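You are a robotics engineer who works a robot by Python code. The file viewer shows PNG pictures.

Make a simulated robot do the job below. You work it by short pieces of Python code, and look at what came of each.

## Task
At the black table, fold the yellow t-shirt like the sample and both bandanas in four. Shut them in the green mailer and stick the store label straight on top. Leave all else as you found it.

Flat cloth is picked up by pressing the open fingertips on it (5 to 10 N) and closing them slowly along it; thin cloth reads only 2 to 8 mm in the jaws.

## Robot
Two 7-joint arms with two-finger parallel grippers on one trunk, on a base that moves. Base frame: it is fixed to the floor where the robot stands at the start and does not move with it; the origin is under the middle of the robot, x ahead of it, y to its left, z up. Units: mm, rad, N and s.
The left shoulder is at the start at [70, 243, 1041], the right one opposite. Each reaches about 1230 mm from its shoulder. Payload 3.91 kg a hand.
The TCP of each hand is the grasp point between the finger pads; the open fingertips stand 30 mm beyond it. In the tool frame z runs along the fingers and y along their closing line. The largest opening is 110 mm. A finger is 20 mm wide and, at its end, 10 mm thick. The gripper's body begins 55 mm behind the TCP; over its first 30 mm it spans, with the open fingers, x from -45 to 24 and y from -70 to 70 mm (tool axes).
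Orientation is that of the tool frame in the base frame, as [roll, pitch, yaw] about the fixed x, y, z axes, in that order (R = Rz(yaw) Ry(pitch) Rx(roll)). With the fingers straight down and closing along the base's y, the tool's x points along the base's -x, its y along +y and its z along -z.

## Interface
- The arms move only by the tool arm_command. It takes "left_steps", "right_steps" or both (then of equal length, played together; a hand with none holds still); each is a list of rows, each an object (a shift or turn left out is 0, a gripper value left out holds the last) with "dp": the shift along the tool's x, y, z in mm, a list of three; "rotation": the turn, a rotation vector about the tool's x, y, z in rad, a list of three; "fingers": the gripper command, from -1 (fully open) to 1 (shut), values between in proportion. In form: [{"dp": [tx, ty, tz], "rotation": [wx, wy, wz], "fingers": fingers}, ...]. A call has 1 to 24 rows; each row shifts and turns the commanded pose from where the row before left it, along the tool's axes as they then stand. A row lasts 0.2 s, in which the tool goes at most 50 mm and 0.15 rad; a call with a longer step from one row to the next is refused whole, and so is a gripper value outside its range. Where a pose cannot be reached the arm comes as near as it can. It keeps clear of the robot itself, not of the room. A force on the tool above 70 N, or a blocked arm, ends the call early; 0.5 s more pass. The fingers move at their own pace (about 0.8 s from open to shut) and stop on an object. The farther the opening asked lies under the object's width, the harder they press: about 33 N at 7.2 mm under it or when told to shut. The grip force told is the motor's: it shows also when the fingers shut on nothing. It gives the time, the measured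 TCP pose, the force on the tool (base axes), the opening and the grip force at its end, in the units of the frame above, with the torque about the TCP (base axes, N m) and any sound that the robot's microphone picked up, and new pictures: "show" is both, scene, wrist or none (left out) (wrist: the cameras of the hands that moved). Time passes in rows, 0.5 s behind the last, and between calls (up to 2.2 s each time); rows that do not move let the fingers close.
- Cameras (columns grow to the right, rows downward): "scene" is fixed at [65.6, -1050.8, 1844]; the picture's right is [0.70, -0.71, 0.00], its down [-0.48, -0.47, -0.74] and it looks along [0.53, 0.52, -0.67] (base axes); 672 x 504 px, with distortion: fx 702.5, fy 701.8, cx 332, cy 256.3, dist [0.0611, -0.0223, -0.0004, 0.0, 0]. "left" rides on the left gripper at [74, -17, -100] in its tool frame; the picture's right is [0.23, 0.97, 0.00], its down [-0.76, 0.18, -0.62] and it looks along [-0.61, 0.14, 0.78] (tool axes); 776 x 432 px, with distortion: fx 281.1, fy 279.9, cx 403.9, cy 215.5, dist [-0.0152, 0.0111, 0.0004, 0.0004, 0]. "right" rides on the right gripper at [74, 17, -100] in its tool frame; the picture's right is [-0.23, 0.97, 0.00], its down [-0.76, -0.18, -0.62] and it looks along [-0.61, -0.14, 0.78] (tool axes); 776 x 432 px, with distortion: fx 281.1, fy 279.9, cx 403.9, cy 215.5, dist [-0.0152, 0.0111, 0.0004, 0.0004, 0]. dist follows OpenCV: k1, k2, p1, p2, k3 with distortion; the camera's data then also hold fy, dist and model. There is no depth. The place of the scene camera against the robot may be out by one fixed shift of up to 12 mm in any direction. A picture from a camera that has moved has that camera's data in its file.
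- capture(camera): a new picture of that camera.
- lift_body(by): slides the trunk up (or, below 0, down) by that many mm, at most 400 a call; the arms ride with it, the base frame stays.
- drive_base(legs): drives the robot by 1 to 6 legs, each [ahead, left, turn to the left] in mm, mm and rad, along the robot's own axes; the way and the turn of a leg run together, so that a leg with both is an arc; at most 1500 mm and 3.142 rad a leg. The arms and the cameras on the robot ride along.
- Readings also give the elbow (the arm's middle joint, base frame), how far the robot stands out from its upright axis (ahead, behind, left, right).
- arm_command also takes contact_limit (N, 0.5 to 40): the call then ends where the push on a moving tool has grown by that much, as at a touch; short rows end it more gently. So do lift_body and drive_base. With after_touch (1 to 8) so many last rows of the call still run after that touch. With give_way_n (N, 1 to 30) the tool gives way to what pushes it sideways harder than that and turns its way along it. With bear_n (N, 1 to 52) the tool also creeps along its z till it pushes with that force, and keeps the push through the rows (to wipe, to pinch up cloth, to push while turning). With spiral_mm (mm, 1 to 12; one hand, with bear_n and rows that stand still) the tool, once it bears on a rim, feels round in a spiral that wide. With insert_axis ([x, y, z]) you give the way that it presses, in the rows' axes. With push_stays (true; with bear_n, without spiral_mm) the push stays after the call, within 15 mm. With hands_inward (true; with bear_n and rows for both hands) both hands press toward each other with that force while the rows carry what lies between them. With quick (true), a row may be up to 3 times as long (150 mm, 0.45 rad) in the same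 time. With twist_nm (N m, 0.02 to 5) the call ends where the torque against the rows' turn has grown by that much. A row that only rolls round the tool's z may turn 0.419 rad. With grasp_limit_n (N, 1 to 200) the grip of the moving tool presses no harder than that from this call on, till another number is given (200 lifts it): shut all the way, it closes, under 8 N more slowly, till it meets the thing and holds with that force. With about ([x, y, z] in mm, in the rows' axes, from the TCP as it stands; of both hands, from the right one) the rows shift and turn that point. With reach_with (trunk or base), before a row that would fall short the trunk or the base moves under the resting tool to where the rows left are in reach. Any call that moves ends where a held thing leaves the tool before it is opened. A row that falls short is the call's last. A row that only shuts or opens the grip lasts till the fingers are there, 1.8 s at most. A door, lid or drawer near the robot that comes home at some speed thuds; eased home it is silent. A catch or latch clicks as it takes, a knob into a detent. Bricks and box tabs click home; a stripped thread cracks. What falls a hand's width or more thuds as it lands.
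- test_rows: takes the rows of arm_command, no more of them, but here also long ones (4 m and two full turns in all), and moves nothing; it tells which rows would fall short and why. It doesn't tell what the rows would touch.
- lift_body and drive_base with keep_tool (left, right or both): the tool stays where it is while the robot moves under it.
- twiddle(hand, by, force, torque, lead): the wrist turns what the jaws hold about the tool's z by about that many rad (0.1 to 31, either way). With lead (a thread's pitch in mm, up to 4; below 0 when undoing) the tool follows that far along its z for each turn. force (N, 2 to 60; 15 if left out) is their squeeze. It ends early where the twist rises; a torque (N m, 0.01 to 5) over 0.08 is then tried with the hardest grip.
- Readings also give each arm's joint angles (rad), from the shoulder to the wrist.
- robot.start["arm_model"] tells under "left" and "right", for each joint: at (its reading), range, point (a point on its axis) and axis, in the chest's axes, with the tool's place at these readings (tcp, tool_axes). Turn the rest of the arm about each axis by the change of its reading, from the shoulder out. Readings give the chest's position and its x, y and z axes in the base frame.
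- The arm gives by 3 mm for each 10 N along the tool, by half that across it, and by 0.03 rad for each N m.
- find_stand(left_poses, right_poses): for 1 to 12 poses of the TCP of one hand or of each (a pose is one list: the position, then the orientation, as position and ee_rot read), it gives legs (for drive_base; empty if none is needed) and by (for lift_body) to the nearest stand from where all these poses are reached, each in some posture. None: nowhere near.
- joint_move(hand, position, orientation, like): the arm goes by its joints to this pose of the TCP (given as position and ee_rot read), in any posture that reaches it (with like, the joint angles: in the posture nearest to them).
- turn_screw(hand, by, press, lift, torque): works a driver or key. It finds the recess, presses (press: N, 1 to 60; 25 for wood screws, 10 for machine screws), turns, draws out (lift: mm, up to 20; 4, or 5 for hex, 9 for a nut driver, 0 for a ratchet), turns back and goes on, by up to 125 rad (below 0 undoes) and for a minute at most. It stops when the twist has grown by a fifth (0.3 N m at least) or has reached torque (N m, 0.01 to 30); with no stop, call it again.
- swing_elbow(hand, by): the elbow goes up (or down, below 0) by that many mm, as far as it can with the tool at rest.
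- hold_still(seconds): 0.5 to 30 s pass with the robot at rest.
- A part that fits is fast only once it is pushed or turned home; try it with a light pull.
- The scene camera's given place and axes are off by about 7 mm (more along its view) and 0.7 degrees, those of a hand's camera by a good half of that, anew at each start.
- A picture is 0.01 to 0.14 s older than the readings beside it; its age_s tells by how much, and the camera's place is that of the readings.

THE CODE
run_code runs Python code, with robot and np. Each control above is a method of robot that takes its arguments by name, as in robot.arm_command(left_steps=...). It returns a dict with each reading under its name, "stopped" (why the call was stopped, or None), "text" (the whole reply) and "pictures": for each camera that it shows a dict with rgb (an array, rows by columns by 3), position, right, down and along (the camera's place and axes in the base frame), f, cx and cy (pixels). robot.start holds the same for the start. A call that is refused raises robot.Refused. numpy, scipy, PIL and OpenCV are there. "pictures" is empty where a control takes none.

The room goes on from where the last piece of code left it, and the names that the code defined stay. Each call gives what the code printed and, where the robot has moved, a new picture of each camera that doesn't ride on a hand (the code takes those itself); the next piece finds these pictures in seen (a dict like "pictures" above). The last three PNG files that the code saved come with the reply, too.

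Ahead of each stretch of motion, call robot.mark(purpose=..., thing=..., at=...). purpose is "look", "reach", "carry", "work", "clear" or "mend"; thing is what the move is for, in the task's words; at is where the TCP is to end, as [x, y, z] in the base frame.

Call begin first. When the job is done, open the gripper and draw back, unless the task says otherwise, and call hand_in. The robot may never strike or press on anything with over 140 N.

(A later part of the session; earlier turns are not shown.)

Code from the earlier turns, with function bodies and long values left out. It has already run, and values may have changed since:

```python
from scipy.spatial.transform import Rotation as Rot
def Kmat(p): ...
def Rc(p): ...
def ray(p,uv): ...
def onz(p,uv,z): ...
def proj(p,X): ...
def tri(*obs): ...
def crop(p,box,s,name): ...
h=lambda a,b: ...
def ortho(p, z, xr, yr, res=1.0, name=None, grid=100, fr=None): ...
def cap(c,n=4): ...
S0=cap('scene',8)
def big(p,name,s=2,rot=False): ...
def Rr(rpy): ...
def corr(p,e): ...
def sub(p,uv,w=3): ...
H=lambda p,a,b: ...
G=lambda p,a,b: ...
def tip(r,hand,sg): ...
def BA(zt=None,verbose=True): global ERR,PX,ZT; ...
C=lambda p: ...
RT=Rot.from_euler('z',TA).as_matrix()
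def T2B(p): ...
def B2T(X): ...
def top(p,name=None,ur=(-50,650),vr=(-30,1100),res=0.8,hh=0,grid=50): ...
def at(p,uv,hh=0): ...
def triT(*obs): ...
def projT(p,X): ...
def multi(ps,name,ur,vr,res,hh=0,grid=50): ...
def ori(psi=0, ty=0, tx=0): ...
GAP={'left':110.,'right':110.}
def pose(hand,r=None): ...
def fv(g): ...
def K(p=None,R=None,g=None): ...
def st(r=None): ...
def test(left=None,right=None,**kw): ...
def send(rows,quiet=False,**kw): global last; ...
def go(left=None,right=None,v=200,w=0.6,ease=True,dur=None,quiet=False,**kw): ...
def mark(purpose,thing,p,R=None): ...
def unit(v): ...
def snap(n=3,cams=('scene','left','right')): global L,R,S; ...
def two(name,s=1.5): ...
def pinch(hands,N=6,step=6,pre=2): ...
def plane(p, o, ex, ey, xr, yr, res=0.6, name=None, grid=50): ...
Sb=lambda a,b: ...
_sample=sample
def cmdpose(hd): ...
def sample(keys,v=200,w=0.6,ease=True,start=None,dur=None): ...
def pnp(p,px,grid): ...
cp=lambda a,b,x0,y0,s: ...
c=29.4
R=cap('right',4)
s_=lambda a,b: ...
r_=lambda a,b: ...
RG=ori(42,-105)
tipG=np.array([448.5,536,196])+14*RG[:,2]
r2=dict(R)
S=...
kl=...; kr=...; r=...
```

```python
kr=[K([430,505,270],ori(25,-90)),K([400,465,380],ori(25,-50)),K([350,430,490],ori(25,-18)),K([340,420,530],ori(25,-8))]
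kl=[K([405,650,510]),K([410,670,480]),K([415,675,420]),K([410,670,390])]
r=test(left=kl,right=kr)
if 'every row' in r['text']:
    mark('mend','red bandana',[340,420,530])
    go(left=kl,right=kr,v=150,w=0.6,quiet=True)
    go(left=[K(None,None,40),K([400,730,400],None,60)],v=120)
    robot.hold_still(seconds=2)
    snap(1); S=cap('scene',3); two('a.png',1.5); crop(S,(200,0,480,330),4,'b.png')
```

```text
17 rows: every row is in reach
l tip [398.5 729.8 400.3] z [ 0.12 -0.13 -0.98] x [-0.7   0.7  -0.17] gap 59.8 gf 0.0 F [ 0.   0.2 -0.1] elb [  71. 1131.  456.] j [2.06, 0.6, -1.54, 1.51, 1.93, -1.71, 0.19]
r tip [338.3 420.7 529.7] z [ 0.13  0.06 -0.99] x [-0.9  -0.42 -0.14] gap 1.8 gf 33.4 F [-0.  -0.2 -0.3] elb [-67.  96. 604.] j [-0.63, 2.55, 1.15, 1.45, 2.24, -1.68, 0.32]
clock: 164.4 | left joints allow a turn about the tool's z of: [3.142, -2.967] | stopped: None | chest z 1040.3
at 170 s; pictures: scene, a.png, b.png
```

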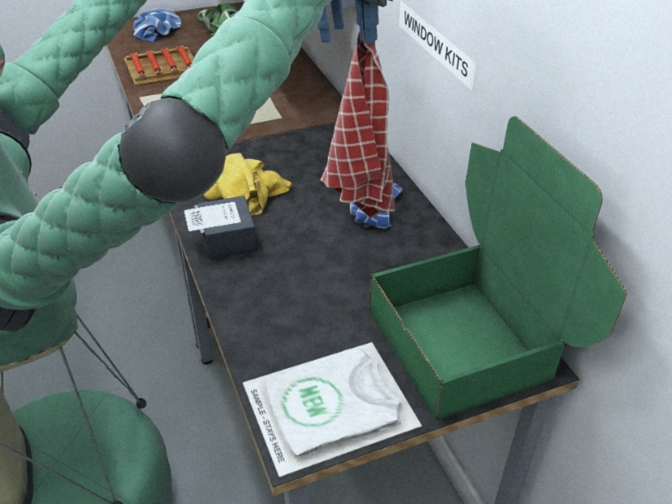

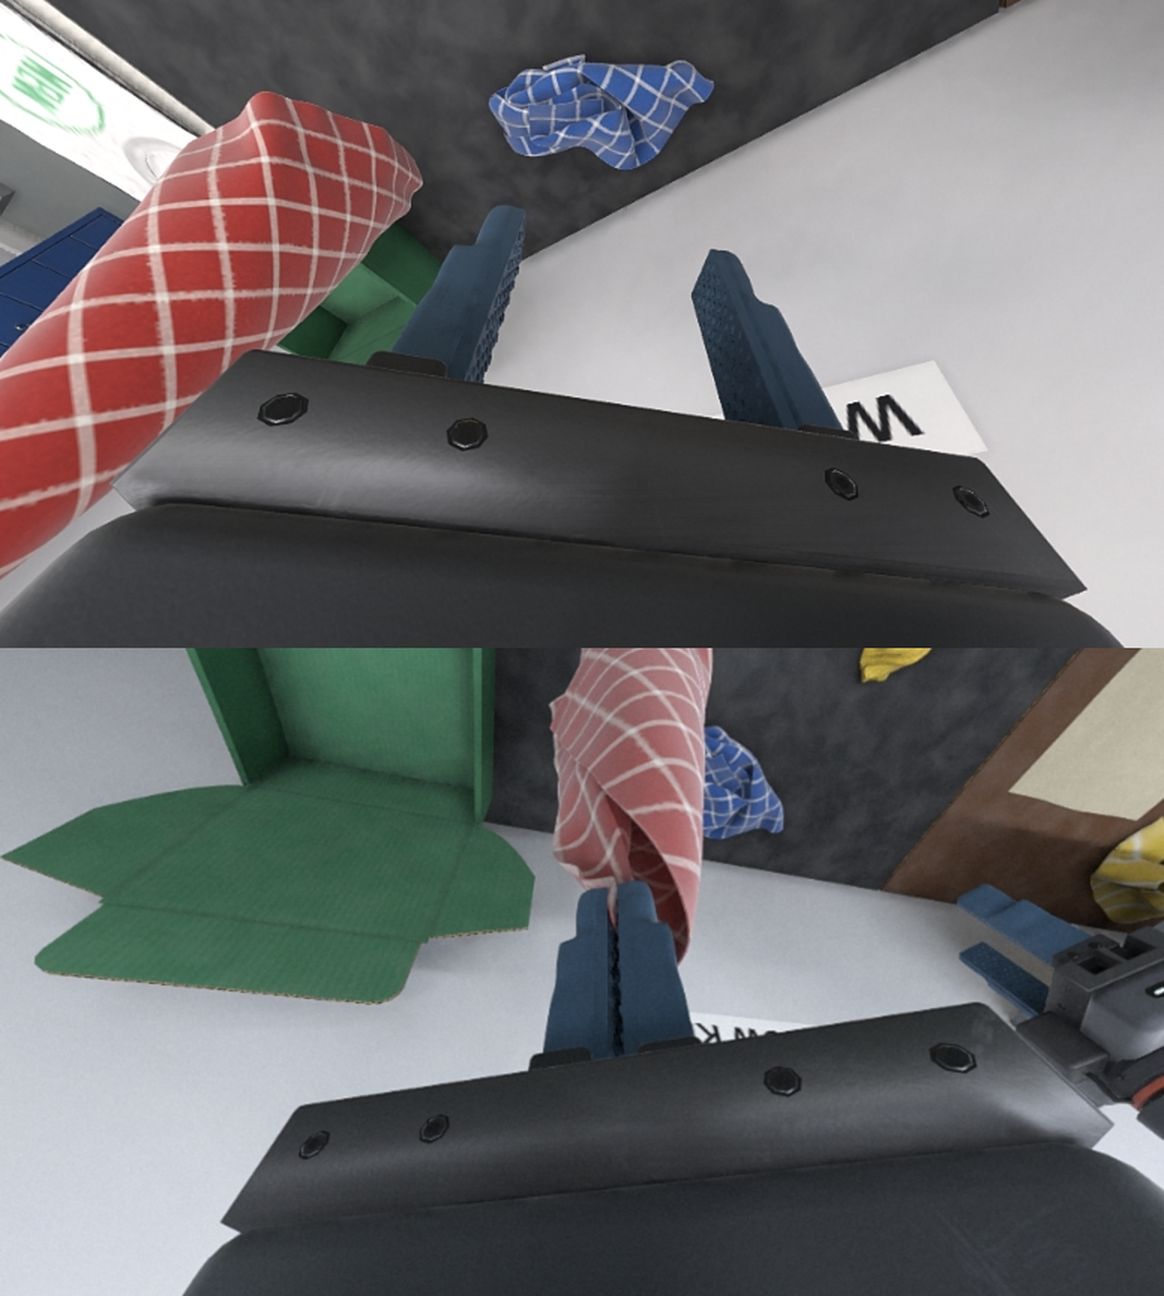

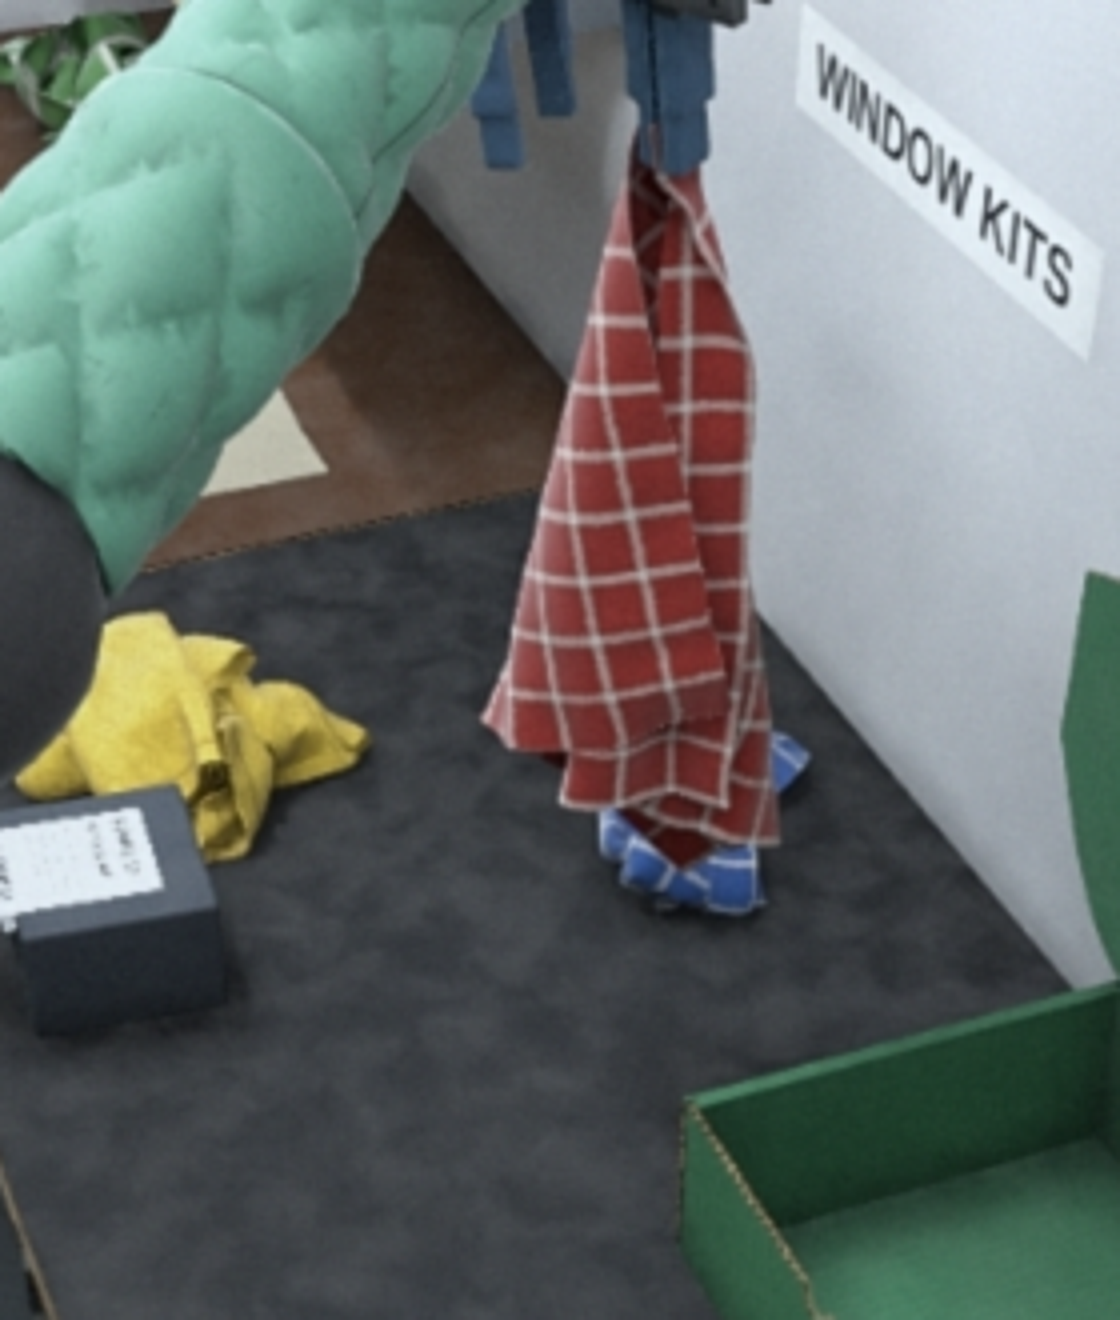

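```python
def onsphere(p,uv,c,rad):
    q=C(p); o=B2T(q['position']); d=RT.T@ray(q,uv); b=d@(o-np.array(c)); D_=b*b-((o-c)@(o-c)-rad*rad)
    return [(o+d*(-b+s*np.sqrt(max(D_,0)))).round(1) for s in(-1,1)]
g=pose('right')[0]+[0,0,5]
print('A',onsphere(S,cp(778,843,200,0,4),g,337),'C11',onsphere(S,cp(728,805,200,0,4),g,310),'B',onsphere(S,cp(683,868,200,0,4),g,478))
kr=[K([335,430,530],ori(80,-4)),K([330,430,530],ori(140,0))]
kl=[K([400,700,300],ori(-65,-50),60),K([380,600,200],ori(-90,-90),60)]
r=test(left=kl,right=kr)
```

```text
A [array([251.2, 119.2, 411.9]), array([376.5, 352.6, 206.8])] C11 [array([247.2, 153.6, 406.3]), array([352.4, 361. , 230.8])] B [array([147. , -17.3, 531.5]), array([401.4, 508.5,  69.1])]
18 rows: every row is in reach
at 170 s; pictures: scene
```

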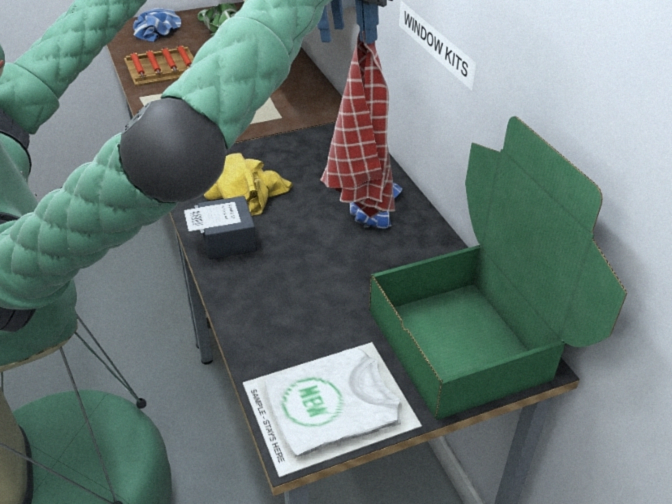

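```python
kl=[K([400,700,310],ori(-65,-50),60),K([378,600,225],ori(-90,-90),60)]
mark('mend','red bandana corner',[378,490,215],ori(-90,-90))
go(left=kl,right=kr,v=150,w=0.55); robot.hold_still(seconds=2)
snap(1); S=cap('scene',3); L=cap('left',3)
def gam(p,g=0.6): q=dict(p); q['rgb']=(255*(p['rgb']/255.)**g).astype(np.uint8); return q
big(gam(L),'a.png'); crop(S,(270,20,470,260),5,'b.png')
```

```text
l tip [378.7 608.8 231.4] z [ 0.02 -1.   -0.04] x [-0.01  0.04 -1.  ] gap 59.8 gf 0.0 F [0.2 0.2 0.2] elb [  57. 1192.   92.] j [1.17, 0.73, -1.01, 1.79, 2.41, -0.7, -0.99]
r tip [328.5 429.4 530.4] z [ 0.01  0.   -1.  ] x [ 0.73 -0.68  0.  ] gap 1.8 gf 33.3 F [0. 0. 0.] elb [ 17.  99. 525.] j [-0.92, 2.55, 1.59, 1.4, 2.07, -2.01, -1.48]
clock: 174.9 | left joints allow a turn about the tool's z of: [2.269, -4.189] | right joints allow a turn about the tool's z of: [4.363, -1.396] | the left forearm leant on something, up to 49 N | stops so far: 1 | stopped in row 20 (left hand): the arm was blocked (forearm on something outside); the commanded pose is now the measured one | stopped: stopped in row 20 (left hand): the arm was blocked (forearm on something outside); the commanded pose is now the measured one | chest z 1040.8
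!! off left 10.9
at 177 s; pictures: scene, a.png, b.png
```

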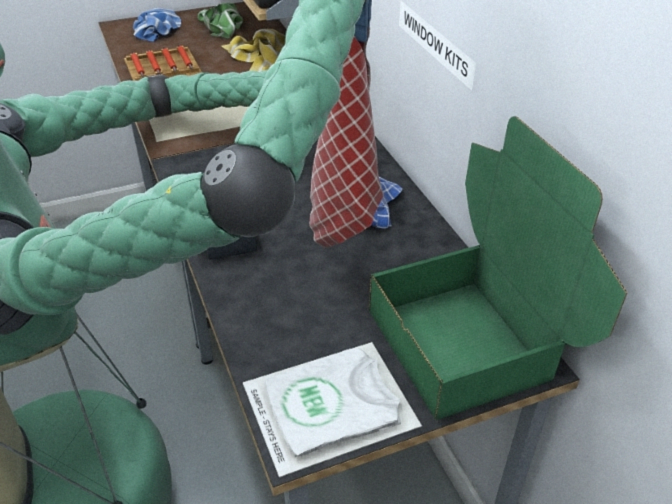

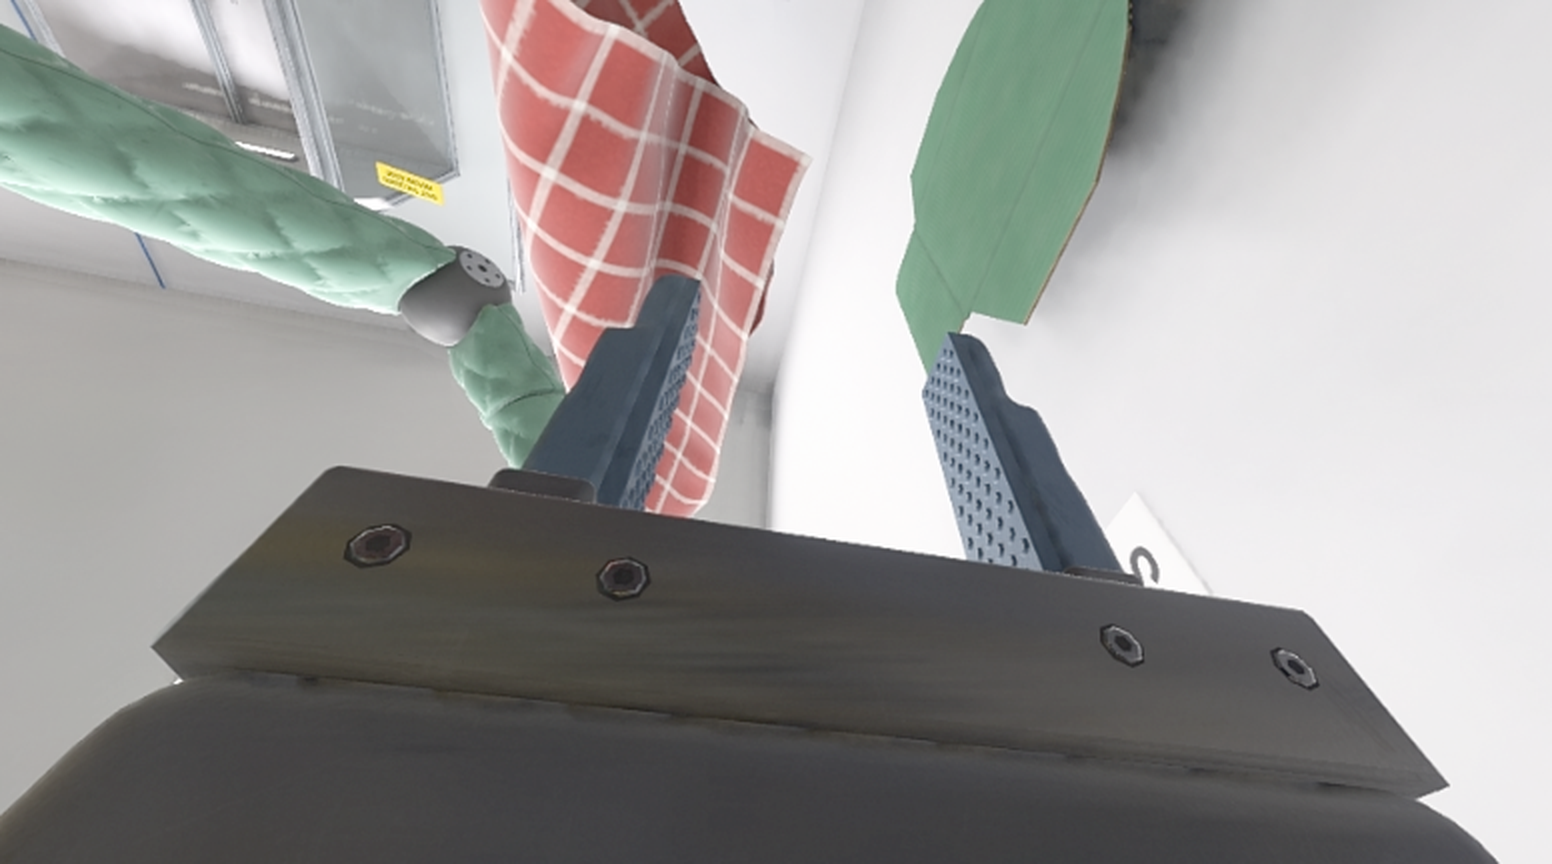

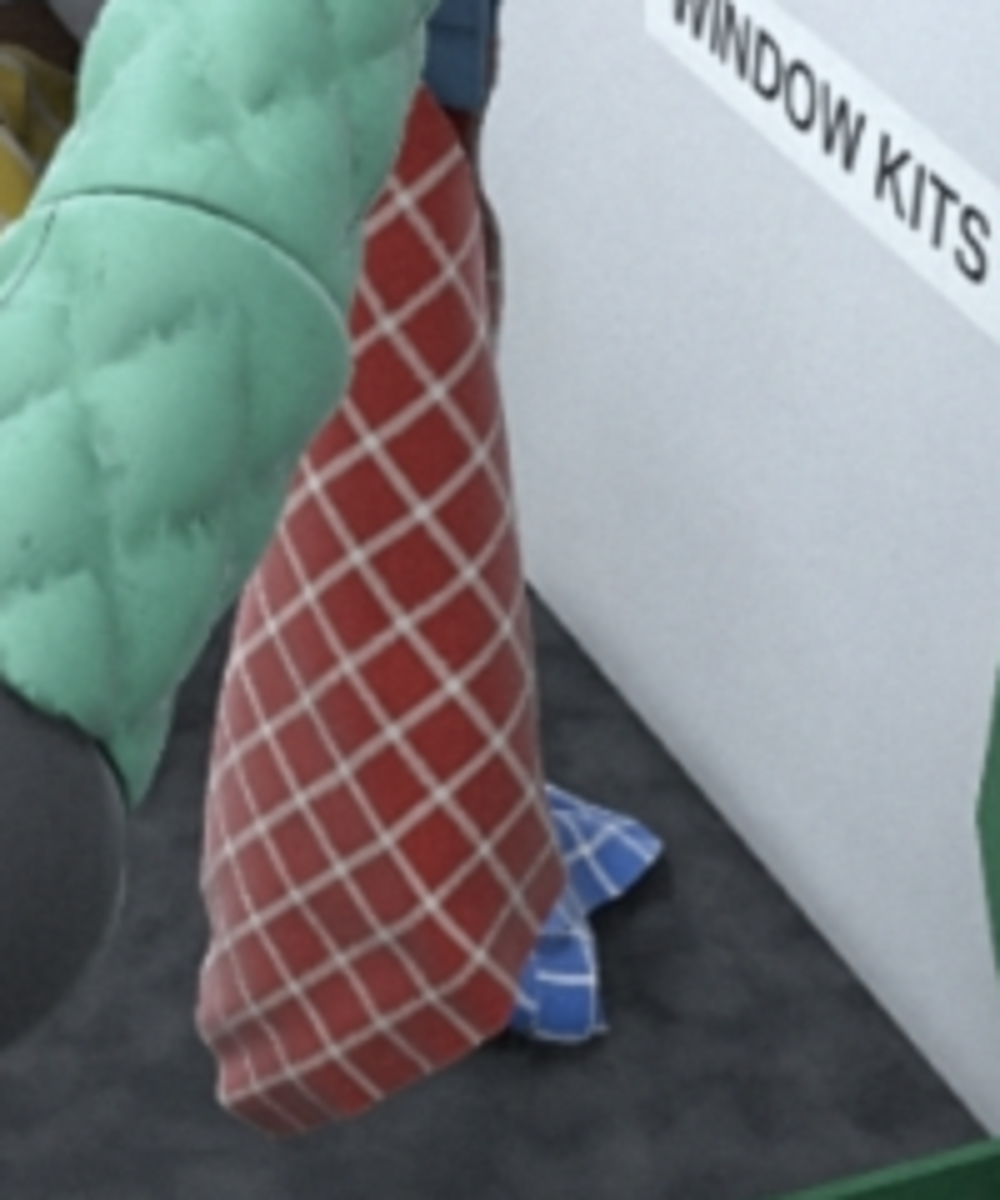

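```python
mark('mend','left elbow clear of the table',pose('left')[0],pose('left')[1])
last=robot.swing_elbow(hand='left',by=170); st()
AM=robot.start['arm_model']
def fk(hd,q):
    m=AM[hd]; Rm=np.eye(3); t=np.zeros(3); pts=[]; ax=[]
    for i in range(7):
        a=unit(m['axis'][i]); p=np.array(m['point'][i]); pts.append(Rm@p+t); ax.append(Rm@a)
        Ri=Rot.from_rotvec(a*(q[i]-m['at'][i])).as_matrix(); t=Rm@(p-Ri@p)+t; Rm=Rm@Ri
    return Rm@np.array(m['tcp'])+t,Rm@np.array(m['tool_axes']).T,np.array(pts),np.array(ax)
def chest(r=None):
    r=r or last; return B2T(r['chest position']),RT.T@np.array(r['chest axes']).T
def fkT(hd,q,ch=None):
    c,Rch=ch or chest(); p,R_,pts,ax=fk(hd,q); return c+Rch@p,Rch@R_,c+pts@Rch.T,ax@Rch.T
for hd in('left','right'):
    p,R_,pts,ax=fkT(hd,last[hd+'_joint angles']); print(hd,(p+30*R_[:,2]).round(1),pose(hd)[0].round(1),R_[:,2].round(2),pts.round())
def simik(hd,rows,q0=None,ch=None):
    q=np.array(last[hd+'_joint angles'] if q0 is None else q0,float); p,R_,_,_=fkT(hd,q,ch); rg=np.array(AM[hd]['range']); out=[]
    for r_ in rows:
        for k in range(2):
            p=p+R_@np.array(r_.get('dp',[0,0,0]))/2; R_=R_@Rot.from_rotvec(np.array(r_.get('rotation',[0,0,0]))/2).as_matrix()
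            for it in range(4):
                pc,Rc_,pts,ax=fkT(hd,q,ch); J=np.r_[np.cross(ax,pc-pts).T/300,ax.T]
                e=np.r_[(p-pc)/300,Rot.from_matrix(R_@Rc_.T).as_rotvec()]
                W=np.ones(7); dq=J.T@np.linalg.solve(J@J.T+1e-4*np.eye(6),e)
                W[((q+dq>rg[:,1])|(q+dq<rg[:,0]))]=1e-4
                dq=W*(J.T@np.linalg.solve((J*W)@J.T+1e-4*np.eye(6),e)); q=np.clip(q+dq,rg[:,0],rg[:,1])
        out.append((q.copy(),fkT(hd,q,ch)[2]))
    return out
# check the model on the move that just failed
st0={'left':(np.array([398.5,729.8,400.3]),ori(-45,-10))}
rows,_=_sample({'left':kl},150,0.55,True,st0)
for q,pts in simik('left',rows['left'],[2.06,0.6,-1.54,1.51,1.93,-1.71,0.19])[::3]: print(q.round(2),pts[3].round())
snap(1); big(S,'a.png')
```

```text
l tip [379.  609.  231.1] z [ 0.02 -1.   -0.03] x [-0.01  0.03 -1.  ] gap 59.8 gf 0.0 F [ 0.4 -0.   0.1] elb [  57. 1220.  193.] j [1.44, 0.81, -1.38, 1.79, 2.84, -0.59, -1.31]
r tip [329.  429.5 529.7] z [ 0.01  0.   -1.  ] x [ 0.73 -0.68  0.  ] gap 1.8 gf 33.2 F [-0.2 -0.1  0.2] elb [ 17.  99. 524.] j [-0.92, 2.55, 1.59, 1.4, 2.07, -2.01, -1.48]
clock: 178.5 | left hand out of reach, approached as far as the arm can: row 1 | stops so far: 1 | stopped: None | chest z 1041.0
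left [372.3 612.  238.4] [379.  609.  231.1] [ 0.02 -1.   -0.03] [[-344.  776.  237.]
 [-342.  863.  237.]
 [-230.  979.  222.]
 [  60. 1223.  190.]
 [ 179. 1112.  206.]
 [ 367.  832.  245.]
 [ 369.  777.  244.]]
right [319.2 433.1 536.2] [329.  429.5 529.7] [ 0.01 -0.   -1.  ] [[-348.  464.  238.]
 [-349.  378.  238.]
 [-243.  286.  320.]
 [  21.  103.  524.]
 [ 130.  191.  610.]
 [ 317.  433.  756.]
 [ 317.  433.  701.]]
[ 2.04  0.62 -1.53  1.54  1.92 -1.66  0.18] [  72. 1143.  446.]
[ 1.93  0.74 -1.45  1.69  1.88 -1.37  0.07] [  58. 1196.  387.]
[ 1.78  0.83 -1.37  1.8   1.86 -1.08 -0.08] [  46. 1232.  322.]
[ 1.58  0.86 -1.26  1.83  1.99 -0.84 -0.34] [  44. 1243.  249.]
[ 1.33  0.8  -1.1   1.82  2.21 -0.71 -0.69] [  55. 1222.  155.]
[ 1.12  0.68 -0.94  1.78  2.38 -0.72 -0.99] [  66. 1172.   61.]
at 180 s; pictures: scene, a.png
```

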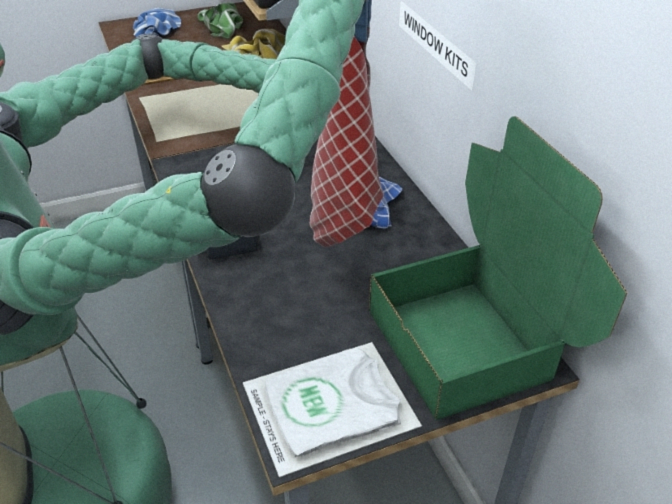

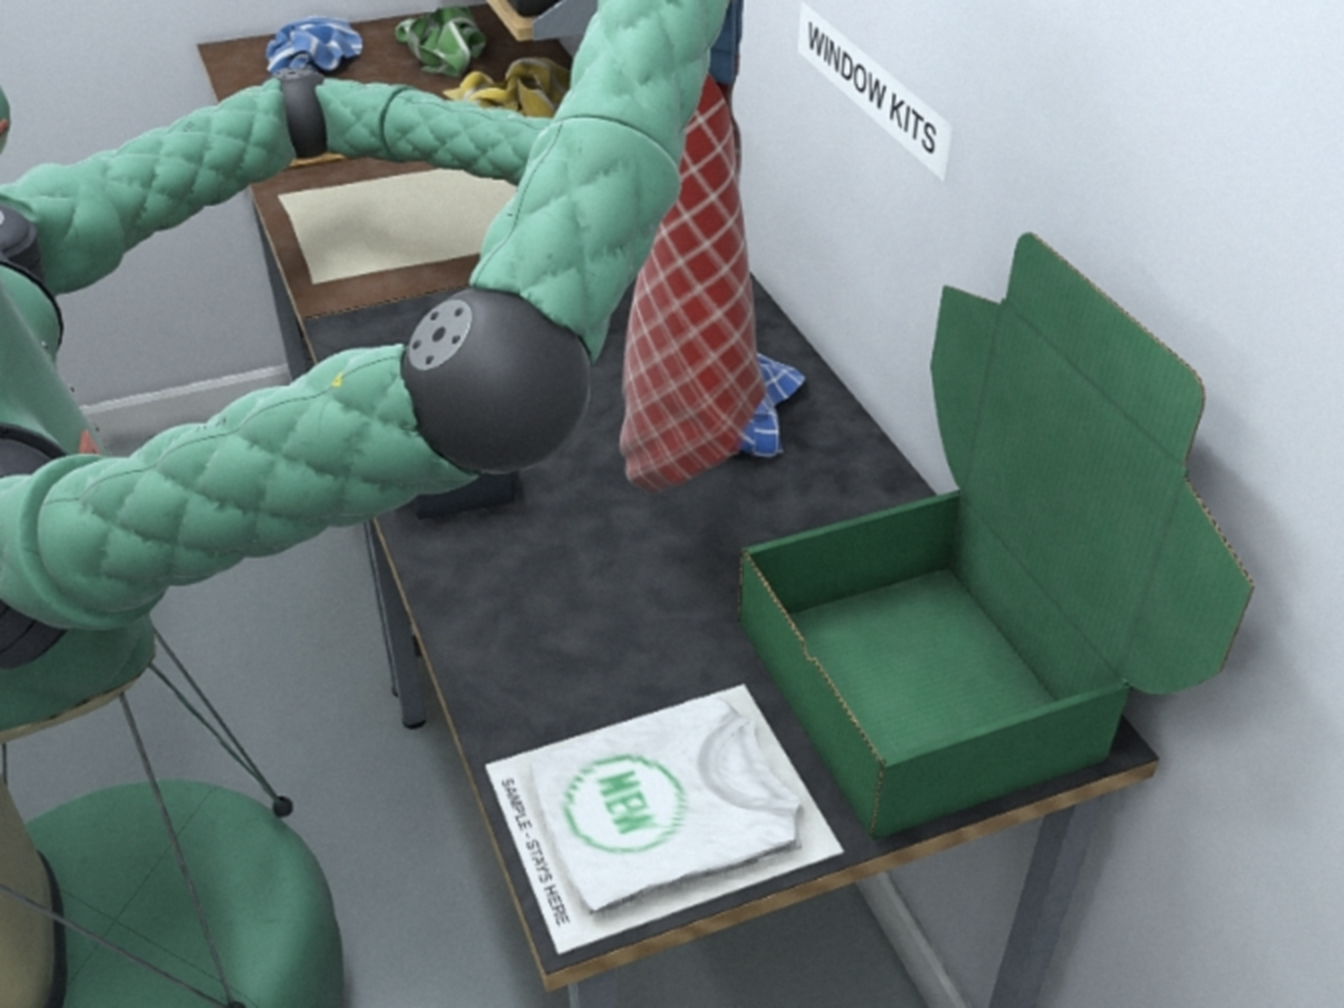

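```python
OBS={'table':([0,0,-30],[600,2100,0]),'wall':([603,-900,-800],[700,2500,1500]),
'm_front':([309,16,0],[314,302,104]),'m_left':([309,290,0],[556,302,104]),'m_right':([309,16,0],[556,28,104]),
'lid':([549,16,0],[556,302,440]),'flaps':([549,-72,105],[556,390,340]),
'disp':([41,569,0],[157,695,77]),'label':([12,590,70],[60,682,77]),'shelf':([330,1000,250],[600,2100,450]),'things':([0,1400,0],[600,2100,70]),'sample':([14,10,0],[281,224,22])}
def dbox(P_,b):
    lo,hi=np.array(b[0]),np.array(b[1]); d=np.maximum(lo-P_,P_-hi); return np.linalg.norm(np.maximum(d,0),axis=-1)+np.minimum(d.max(-1),0)
def grid3(xs,ys,zs): return np.array(np.meshgrid(xs,ys,zs,indexing='ij')).reshape(3,-1).T
def handpts(hd):
    sy=-17 if hd=='left' else 17
    return np.r_[grid3(np.linspace(-45,24,5),np.linspace(-70,70,8),[-55,-70,-85,-115]),grid3([50,72,94],[sy-22,sy,sy+22],[-85,-105,-125])]
def clear(rows,verbose=True,obs=None,skip=()):
    worst={}; info={}
    for hd,rs in rows.items():
        sol=simik(hd,rs); p,R_=cmdpose(hd); p=p-30*R_[:,2]; g=GAP[hd]; HP=handpts(hd); emin=1e9
        for i,((q,pts),r_) in enumerate(zip(sol,rs)):
            p=p+R_@np.array(r_.get('dp',[0,0,0])); R_=R_@Rot.from_rotvec(r_.get('rotation',[0,0,0])).as_matrix(); g=55*(1-r_.get('fingers',fv(g)))
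            sh,el=pts[1],pts[3]; wr=p-190*R_[:,2]; emin=min(emin,el[2])
            t=np.linspace(0,1,9)[:,None]
            parts={'upper':(sh+t*(el-sh),np.linspace(70,90,9)),'fore':(el+t*(wr-el),np.array([90,85,75,68,62,56,52,50,55])),'wrist':(p-np.array([[120],[155]])*R_[:,2],45),
                   'hand':(p+HP@R_.T,0),'fingers':(p+grid3([-11,11],[-g/2-19,g/2+19],[-55,-30,-5])@R_.T,0)}
            for pn,(P_,rad) in parts.items():
                for on,b in (obs or OBS).items():
                    if on in skip: continue
                    d=(dbox(P_,b)-rad).min(); k=(hd,pn,on)
                    if d<worst.get(k,(1e9,))[0]: worst[k]=(round(float(d)),i+1)
        info[hd]=(sol[-1][0].round(2).tolist(),sol[-1][1][3].round().tolist(),round(emin))
    lim=lambda k:45 if k[1] in('upper','fore') and k[2] in('table','things','shelf') else 6
    bad={k:v for k,v in worst.items() if v[0]<lim(k)}
    if verbose: print('near:',{k:v for k,v in worst.items() if v[0]<lim(k)+12 and not(k[1]=='fingers' and k[2]=='table')},'end q/elbow/min elbow h:',info)
    return bad
def cmdpose(hd):
    p,R=pose(hd); F=RT.T@np.array(last[hd+'_force']); fz=-F@R[:,2]
    if fz>1.5 and p[2]<20: p=p+R[:,2]*0.47*fz
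    return p,R
_go=go
class Near(Exception): pass
def go(left=None,right=None,v=200,w=0.6,ease=True,dur=None,quiet=False,skip=(),check=True,**kw):
    keys={k:v_ for k,v_ in(('left',left),('right',right)) if v_}
    if check:
        rows,_=sample(keys,v,w,ease,dur=dur); bad=clear(rows,False,skip=skip)
        if bad: raise Near(str(bad))
    r=_go(left,right,v,w,ease,dur,quiet,**kw)
    if r['stopped'] and not kw.get('contact_limit'): raise Near('stopped: '+r['stopped'])
    return r
def plan(left=None,right=None,skip=(),**kw):
    keys={k:v_ for k,v_ in(('left',left),('right',right)) if v_}
    rows,_=sample(keys,**kw); bad=clear(rows,skip=skip); r=test(left,right,**kw)
    return not bad and 'every row' in r['text']
L=cap('left',4); crop(L,(300,20,440,220),6,'a.png')
```

```text
at 180 s; pictures: a.png
```

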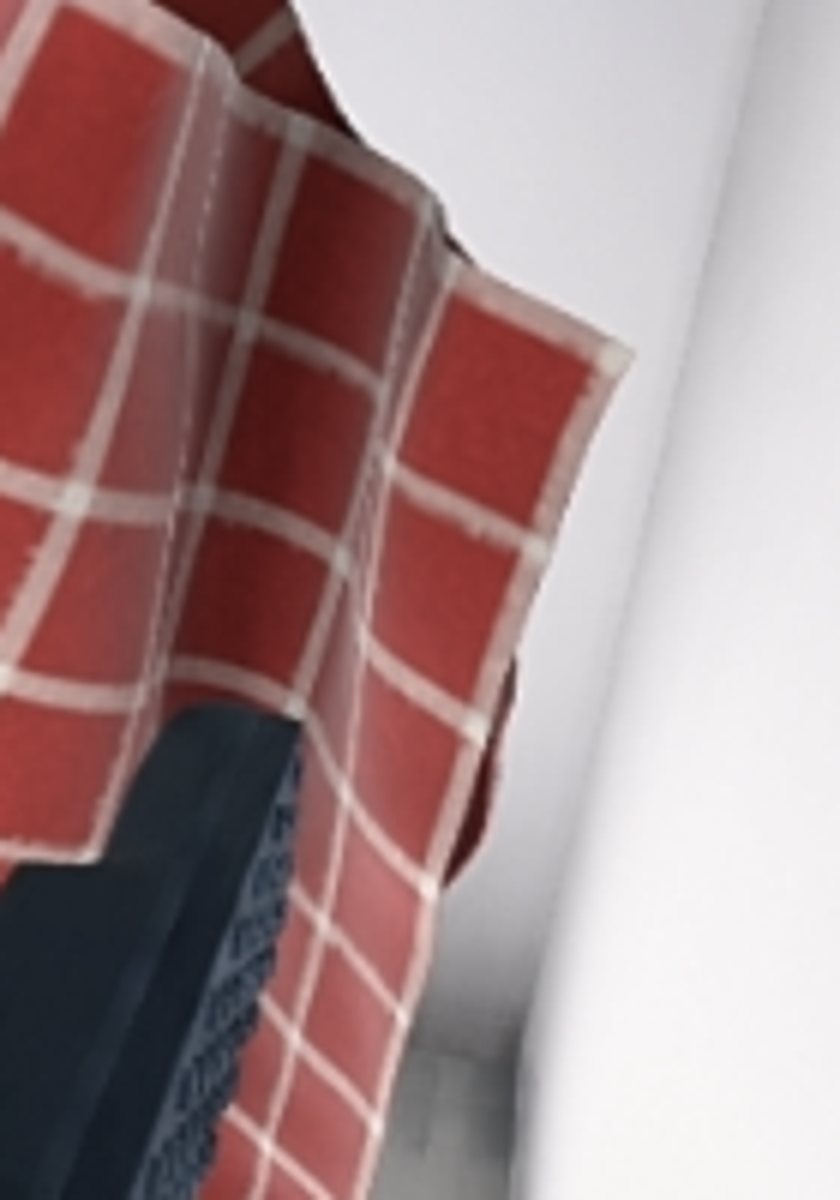

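```python
l_=lambda a,b:cp(a,b,300,20,6)
px=[l_(612,355),l_(455,268),l_(390,460),l_(535,550),l_(366,640),l_(475,730)]
gr=[(2.2,2.2),(2.2,c+2.2),(c+2.2,c+2.2),(c+2.2,2.2),(2*c+2.2,c+2.2),(2*c+2.2,2.2)]
o=pnp(L,px,gr)
g=pose('right')[0]+[0,0,5]
print(onsphere(L,l_(632,352),g,335))
for k,uv in enumerate([(535,550),(475,730),(432,885),(403,1020),(378,1128)]): print(onsphere(L,l_(*uv),g,335-c*(k+1)))
```

```text
o [372.  487.  208.8] e1 [-0.12 -0.03  0.99] e2 [-0.76 -0.64 -0.11] n [ 0.64 -0.77  0.05] err [0.98]
o [372.6 451.4 217.7] e1 [-0.11  0.54  0.83] e2 [-0.76  0.49 -0.43] n [-0.64 -0.68  0.36] err [1.89]
[array([373.4, 492.2, 208.6]), array([388.7, 265.6, 248.7])]
[array([365.9, 491. , 237.6]), array([375.8, 220.5, 316.7])]
[array([362.2, 489.3, 267.1]), array([368.6, 201. , 384.6])]
[array([360. , 486.3, 296.5]), array([363.8, 202.8, 443.5])]
[array([359.3, 482.5, 326. ]), array([362.1, 219.2, 490.7])]
[array([358.4, 476.2, 354.9]), array([359.9, 244.5, 521.8])]
at 180 s; pictures: none, as the robot has not moved
```

```python
RG=ori(-92,-74); tipG=np.array([317,503,208.5])+18*RG[:,2]-11*RG[:,0]
kl=[K(tipG-65*RG[:,2],RG,44)]; kr=[K([329,429.5,530],ori(182,0))]
if plan(left=kl,right=kr,v=100,w=0.5):
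    go(left=kl,right=kr,v=100,w=0.5); robot.hold_still(seconds=2)
    L=cap('left',3); big(L,'a.png'); crop(L,(330,20,470,220),6,'b.png'); print(tipG,projT(L,[317,503,208.5]))
```

```text
near: {('left', 'fore', 'shelf'): (27, 1)} end q/elbow/min elbow h: {'left': ([1.71, 0.75, -1.63, 1.89, 2.67, -0.53, -1.06], [79.0, 1199.0, 292.0], 196), 'right': ([-0.9, 2.55, 1.57, 1.39, 2.08, -2.01, -2.28], [18.0, 104.0, 529.0], 526)}
9 rows: every row is in reach
at 180 s; pictures: scene
```

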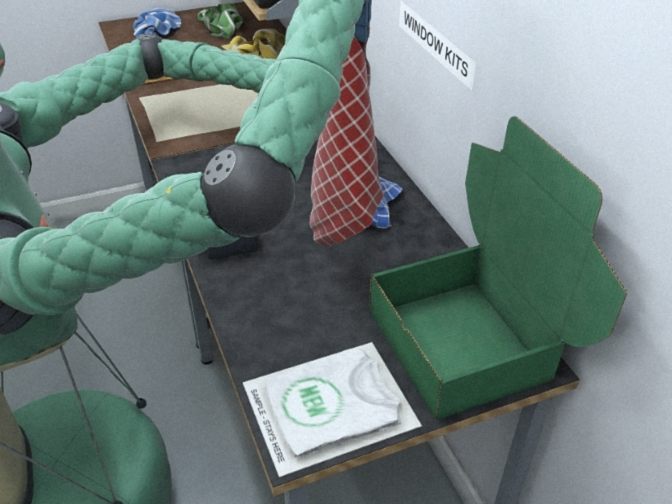

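```python
def onplane(p,uv,axis,val):
    q=C(p); o=B2T(q['position']); d=RT.T@ray(q,uv); return (o+d*(val-o[axis])/d[axis]).round(1)
X=onplane(S0,h(712,22),0,601); print('bracket foot',X)
for uv in [(535,38),(528,38),(518,38),(545,20)]: print(onplane(S0,h(*uv),1,X[1]))
crop(S0,(220,0,400,60),7,'a.png')
```

```text
bracket foot [ 601.  1070.3  290.1]
[ 356.6 1070.3  306.8]
[ 347.4 1070.3  308.2]
[ 334.4 1070.3  310.2]
[ 371.2 1070.3  327.7]
at 180 s; pictures: a.png
```

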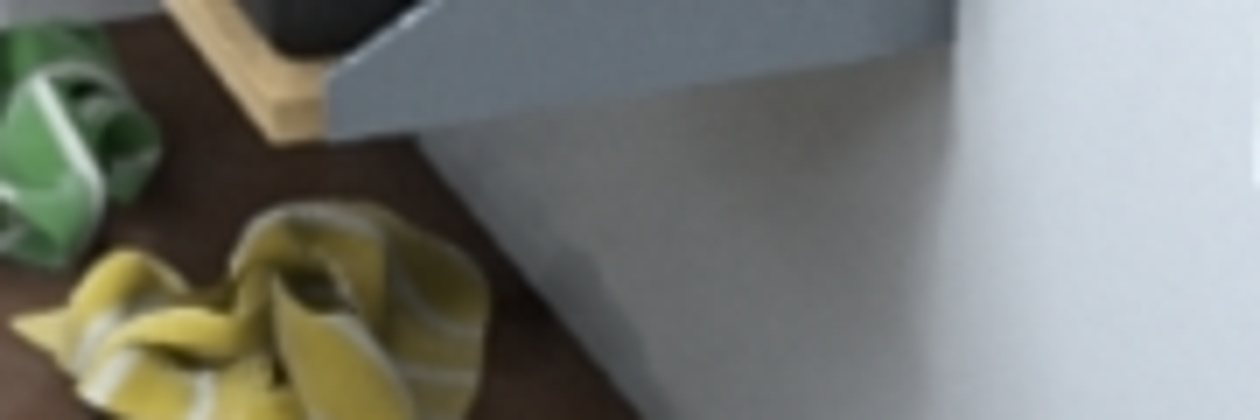

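```python
OBS['shelf']=([325,1055,280],[600,2100,700])
mark('mend','red bandana corner',tipG,RG)
go(left=kl,right=kr,v=100,w=0.5); robot.hold_still(seconds=2)
L=cap('left',3); big(L,'a.png'); crop(L,(330,20,470,220),6,'b.png'); print(tipG,projT(L,[317,503,208.5]))
```

```text
l tip [318.5 544.9 231.6] z [-0.03 -0.96 -0.28] x [ 0.01  0.28 -0.96] gap 44.9 gf 0.0 F [ 0.4 -0.2  0. ] elb [  81. 1195.  241.] j [1.57, 0.75, -1.45, 1.89, 2.44, -0.59, -0.88]
r tip [328.5 428.4 529.5] z [-0.  0. -1.] x [ 1.    0.03 -0.  ] gap 1.8 gf 33.1 F [-0.3  0.1 -0.2] elb [ 16. 100. 525.] j [-0.92, 2.55, 1.58, 1.39, 2.07, -2.01, -2.26]
clock: 182.7 | left joints allow a turn about the tool's z of: [2.443, -4.189] | right joints allow a turn about the tool's z of: [5.236, -0.698] | stops so far: 1 | stopped: None | chest z 1040.7
[316.29032846 482.67766592 214.11240625] [414.13876582 120.11378749]
at 186 s; pictures: scene, a.png, b.png
```

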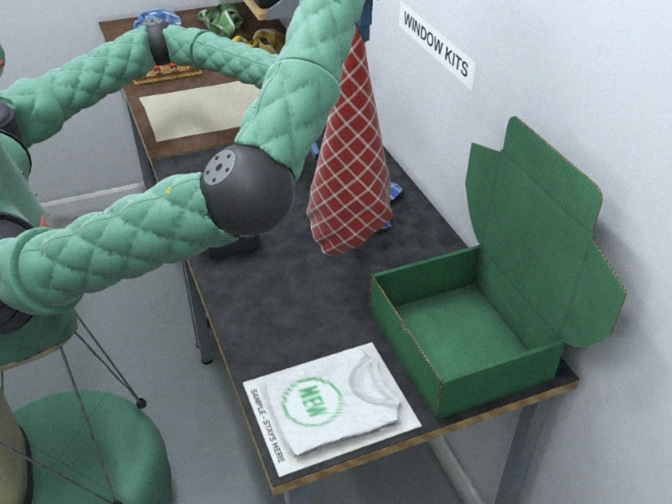

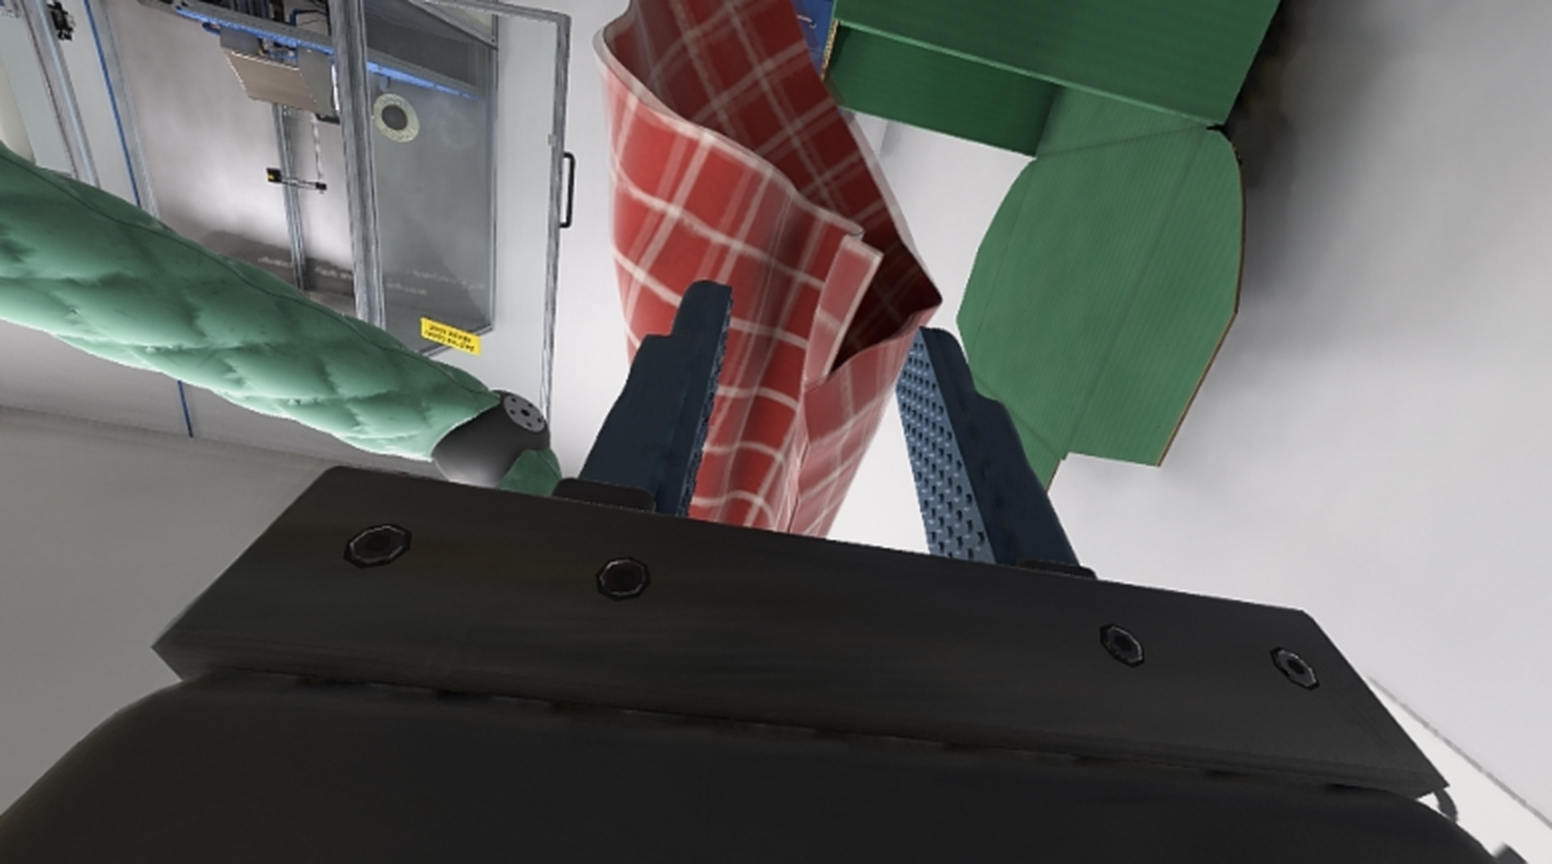

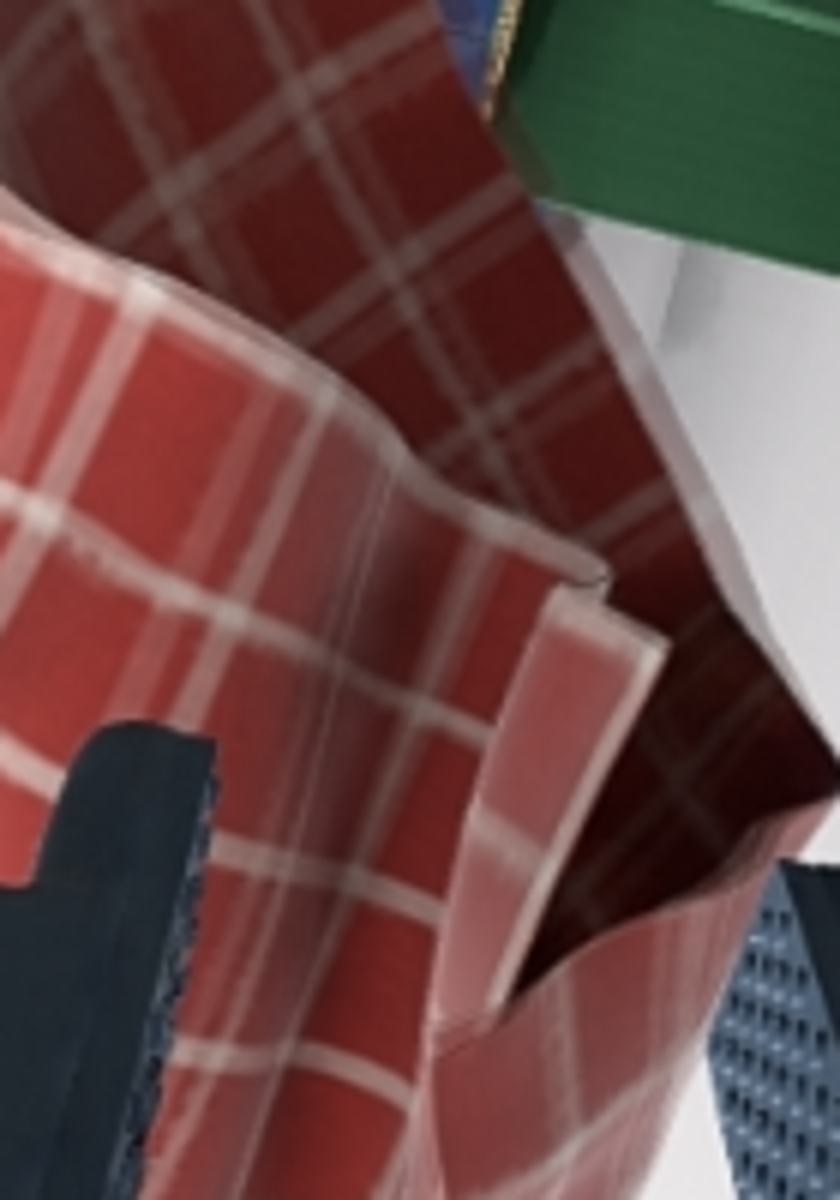

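```python
L=cap('left',1); La=cap('left',1); print(np.abs(L['rgb'].astype(float)-La['rgb']).mean()); L=La; crop(L,(330,20,470,220),6,'b.png')
l_=lambda a,b:cp(a,b,330,20,6); g=pose('right')[0]+[0,0,5]
print(onsphere(L,l_(668,642),g,335),onsphere(L,l_(555,588),g,337),onsphere(L,l_(548,868),g,306))
```

```text
1.7611723622247677
[array([334.2, 505.7, 208.5]), array([363.9, 324. , 218.1])] [array([321.5, 503.2, 205.9]), array([337.8, 329.1, 212.6])] [array([328.7, 496.8, 236.2]), array([359.3, 257.4, 282.6])]
at 186 s; pictures: b.png
```

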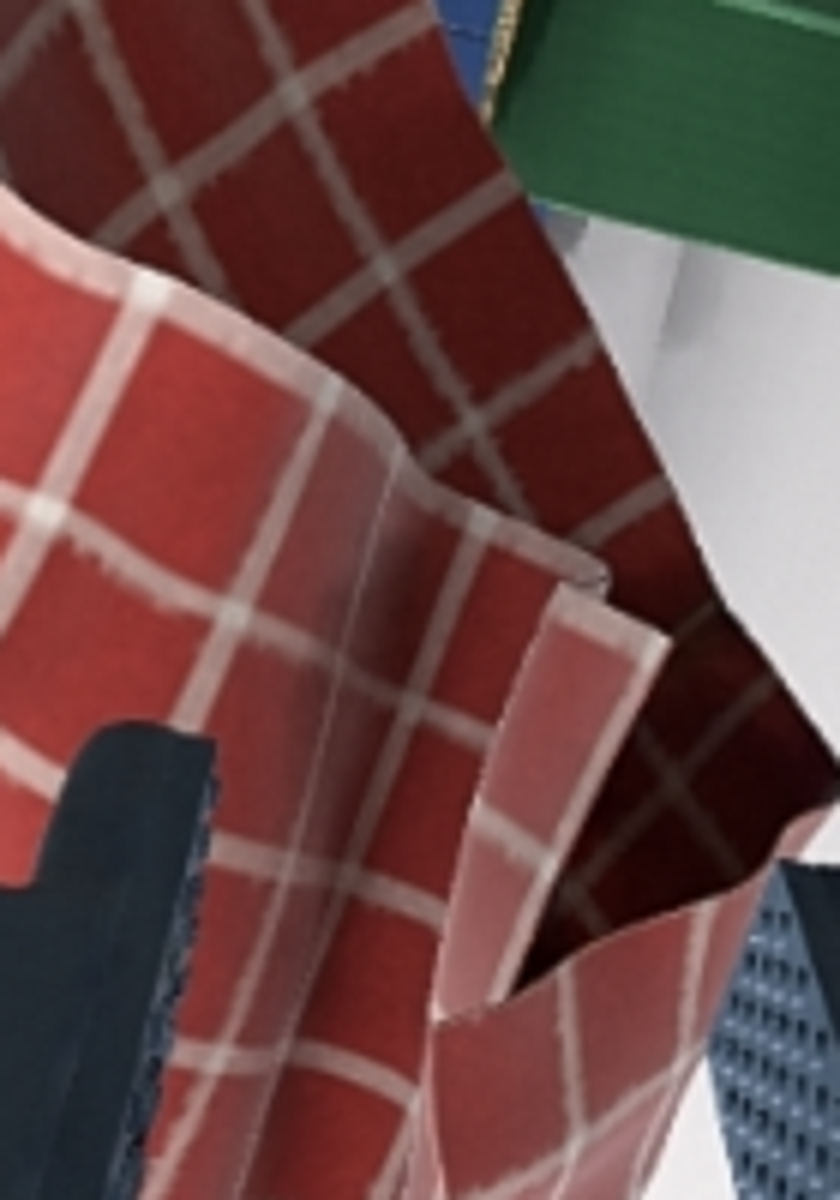

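```python
RG=ori(-100,-74); tipG=np.array([332,505,208.5])+21*RG[:,2]-11*RG[:,0]
go(left=[K(tipG-35*RG[:,2],RG,44),K(tipG,RG,40)],v=70,quiet=True)
go(left=[K(None,None,20),K(None,None,0)],dur=[0.4,0.8],ease=False)
L=cap('left',1); crop(L,(300,20,500,240),5,'b.png')
```

```text
l tip [327.9 481.3 213.2] z [-0.17 -0.94 -0.28] x [ 0.05  0.28 -0.96] gap 1.3 gf 32.9 F [ 0.4 -0.1  0. ] elb [ 125. 1129.  209.] j [1.5, 0.6, -1.38, 1.76, 2.45, -0.72, -0.97]
r tip [328.2 427.5 529.9] z [-0.  0. -1.] x [ 1.    0.03 -0.  ] gap 1.8 gf 32.5 F [-0.2 -0.1  0. ] elb [ 17.  99. 525.] j [-0.91, 2.55, 1.58, 1.39, 2.07, -2.02, -2.26]
clock: 191.1 | left joints allow a turn about the tool's z of: [2.269, -4.189] | stops so far: 1 | stopped: None | chest z 1040.7
at 192 s; pictures: scene, b.png
```

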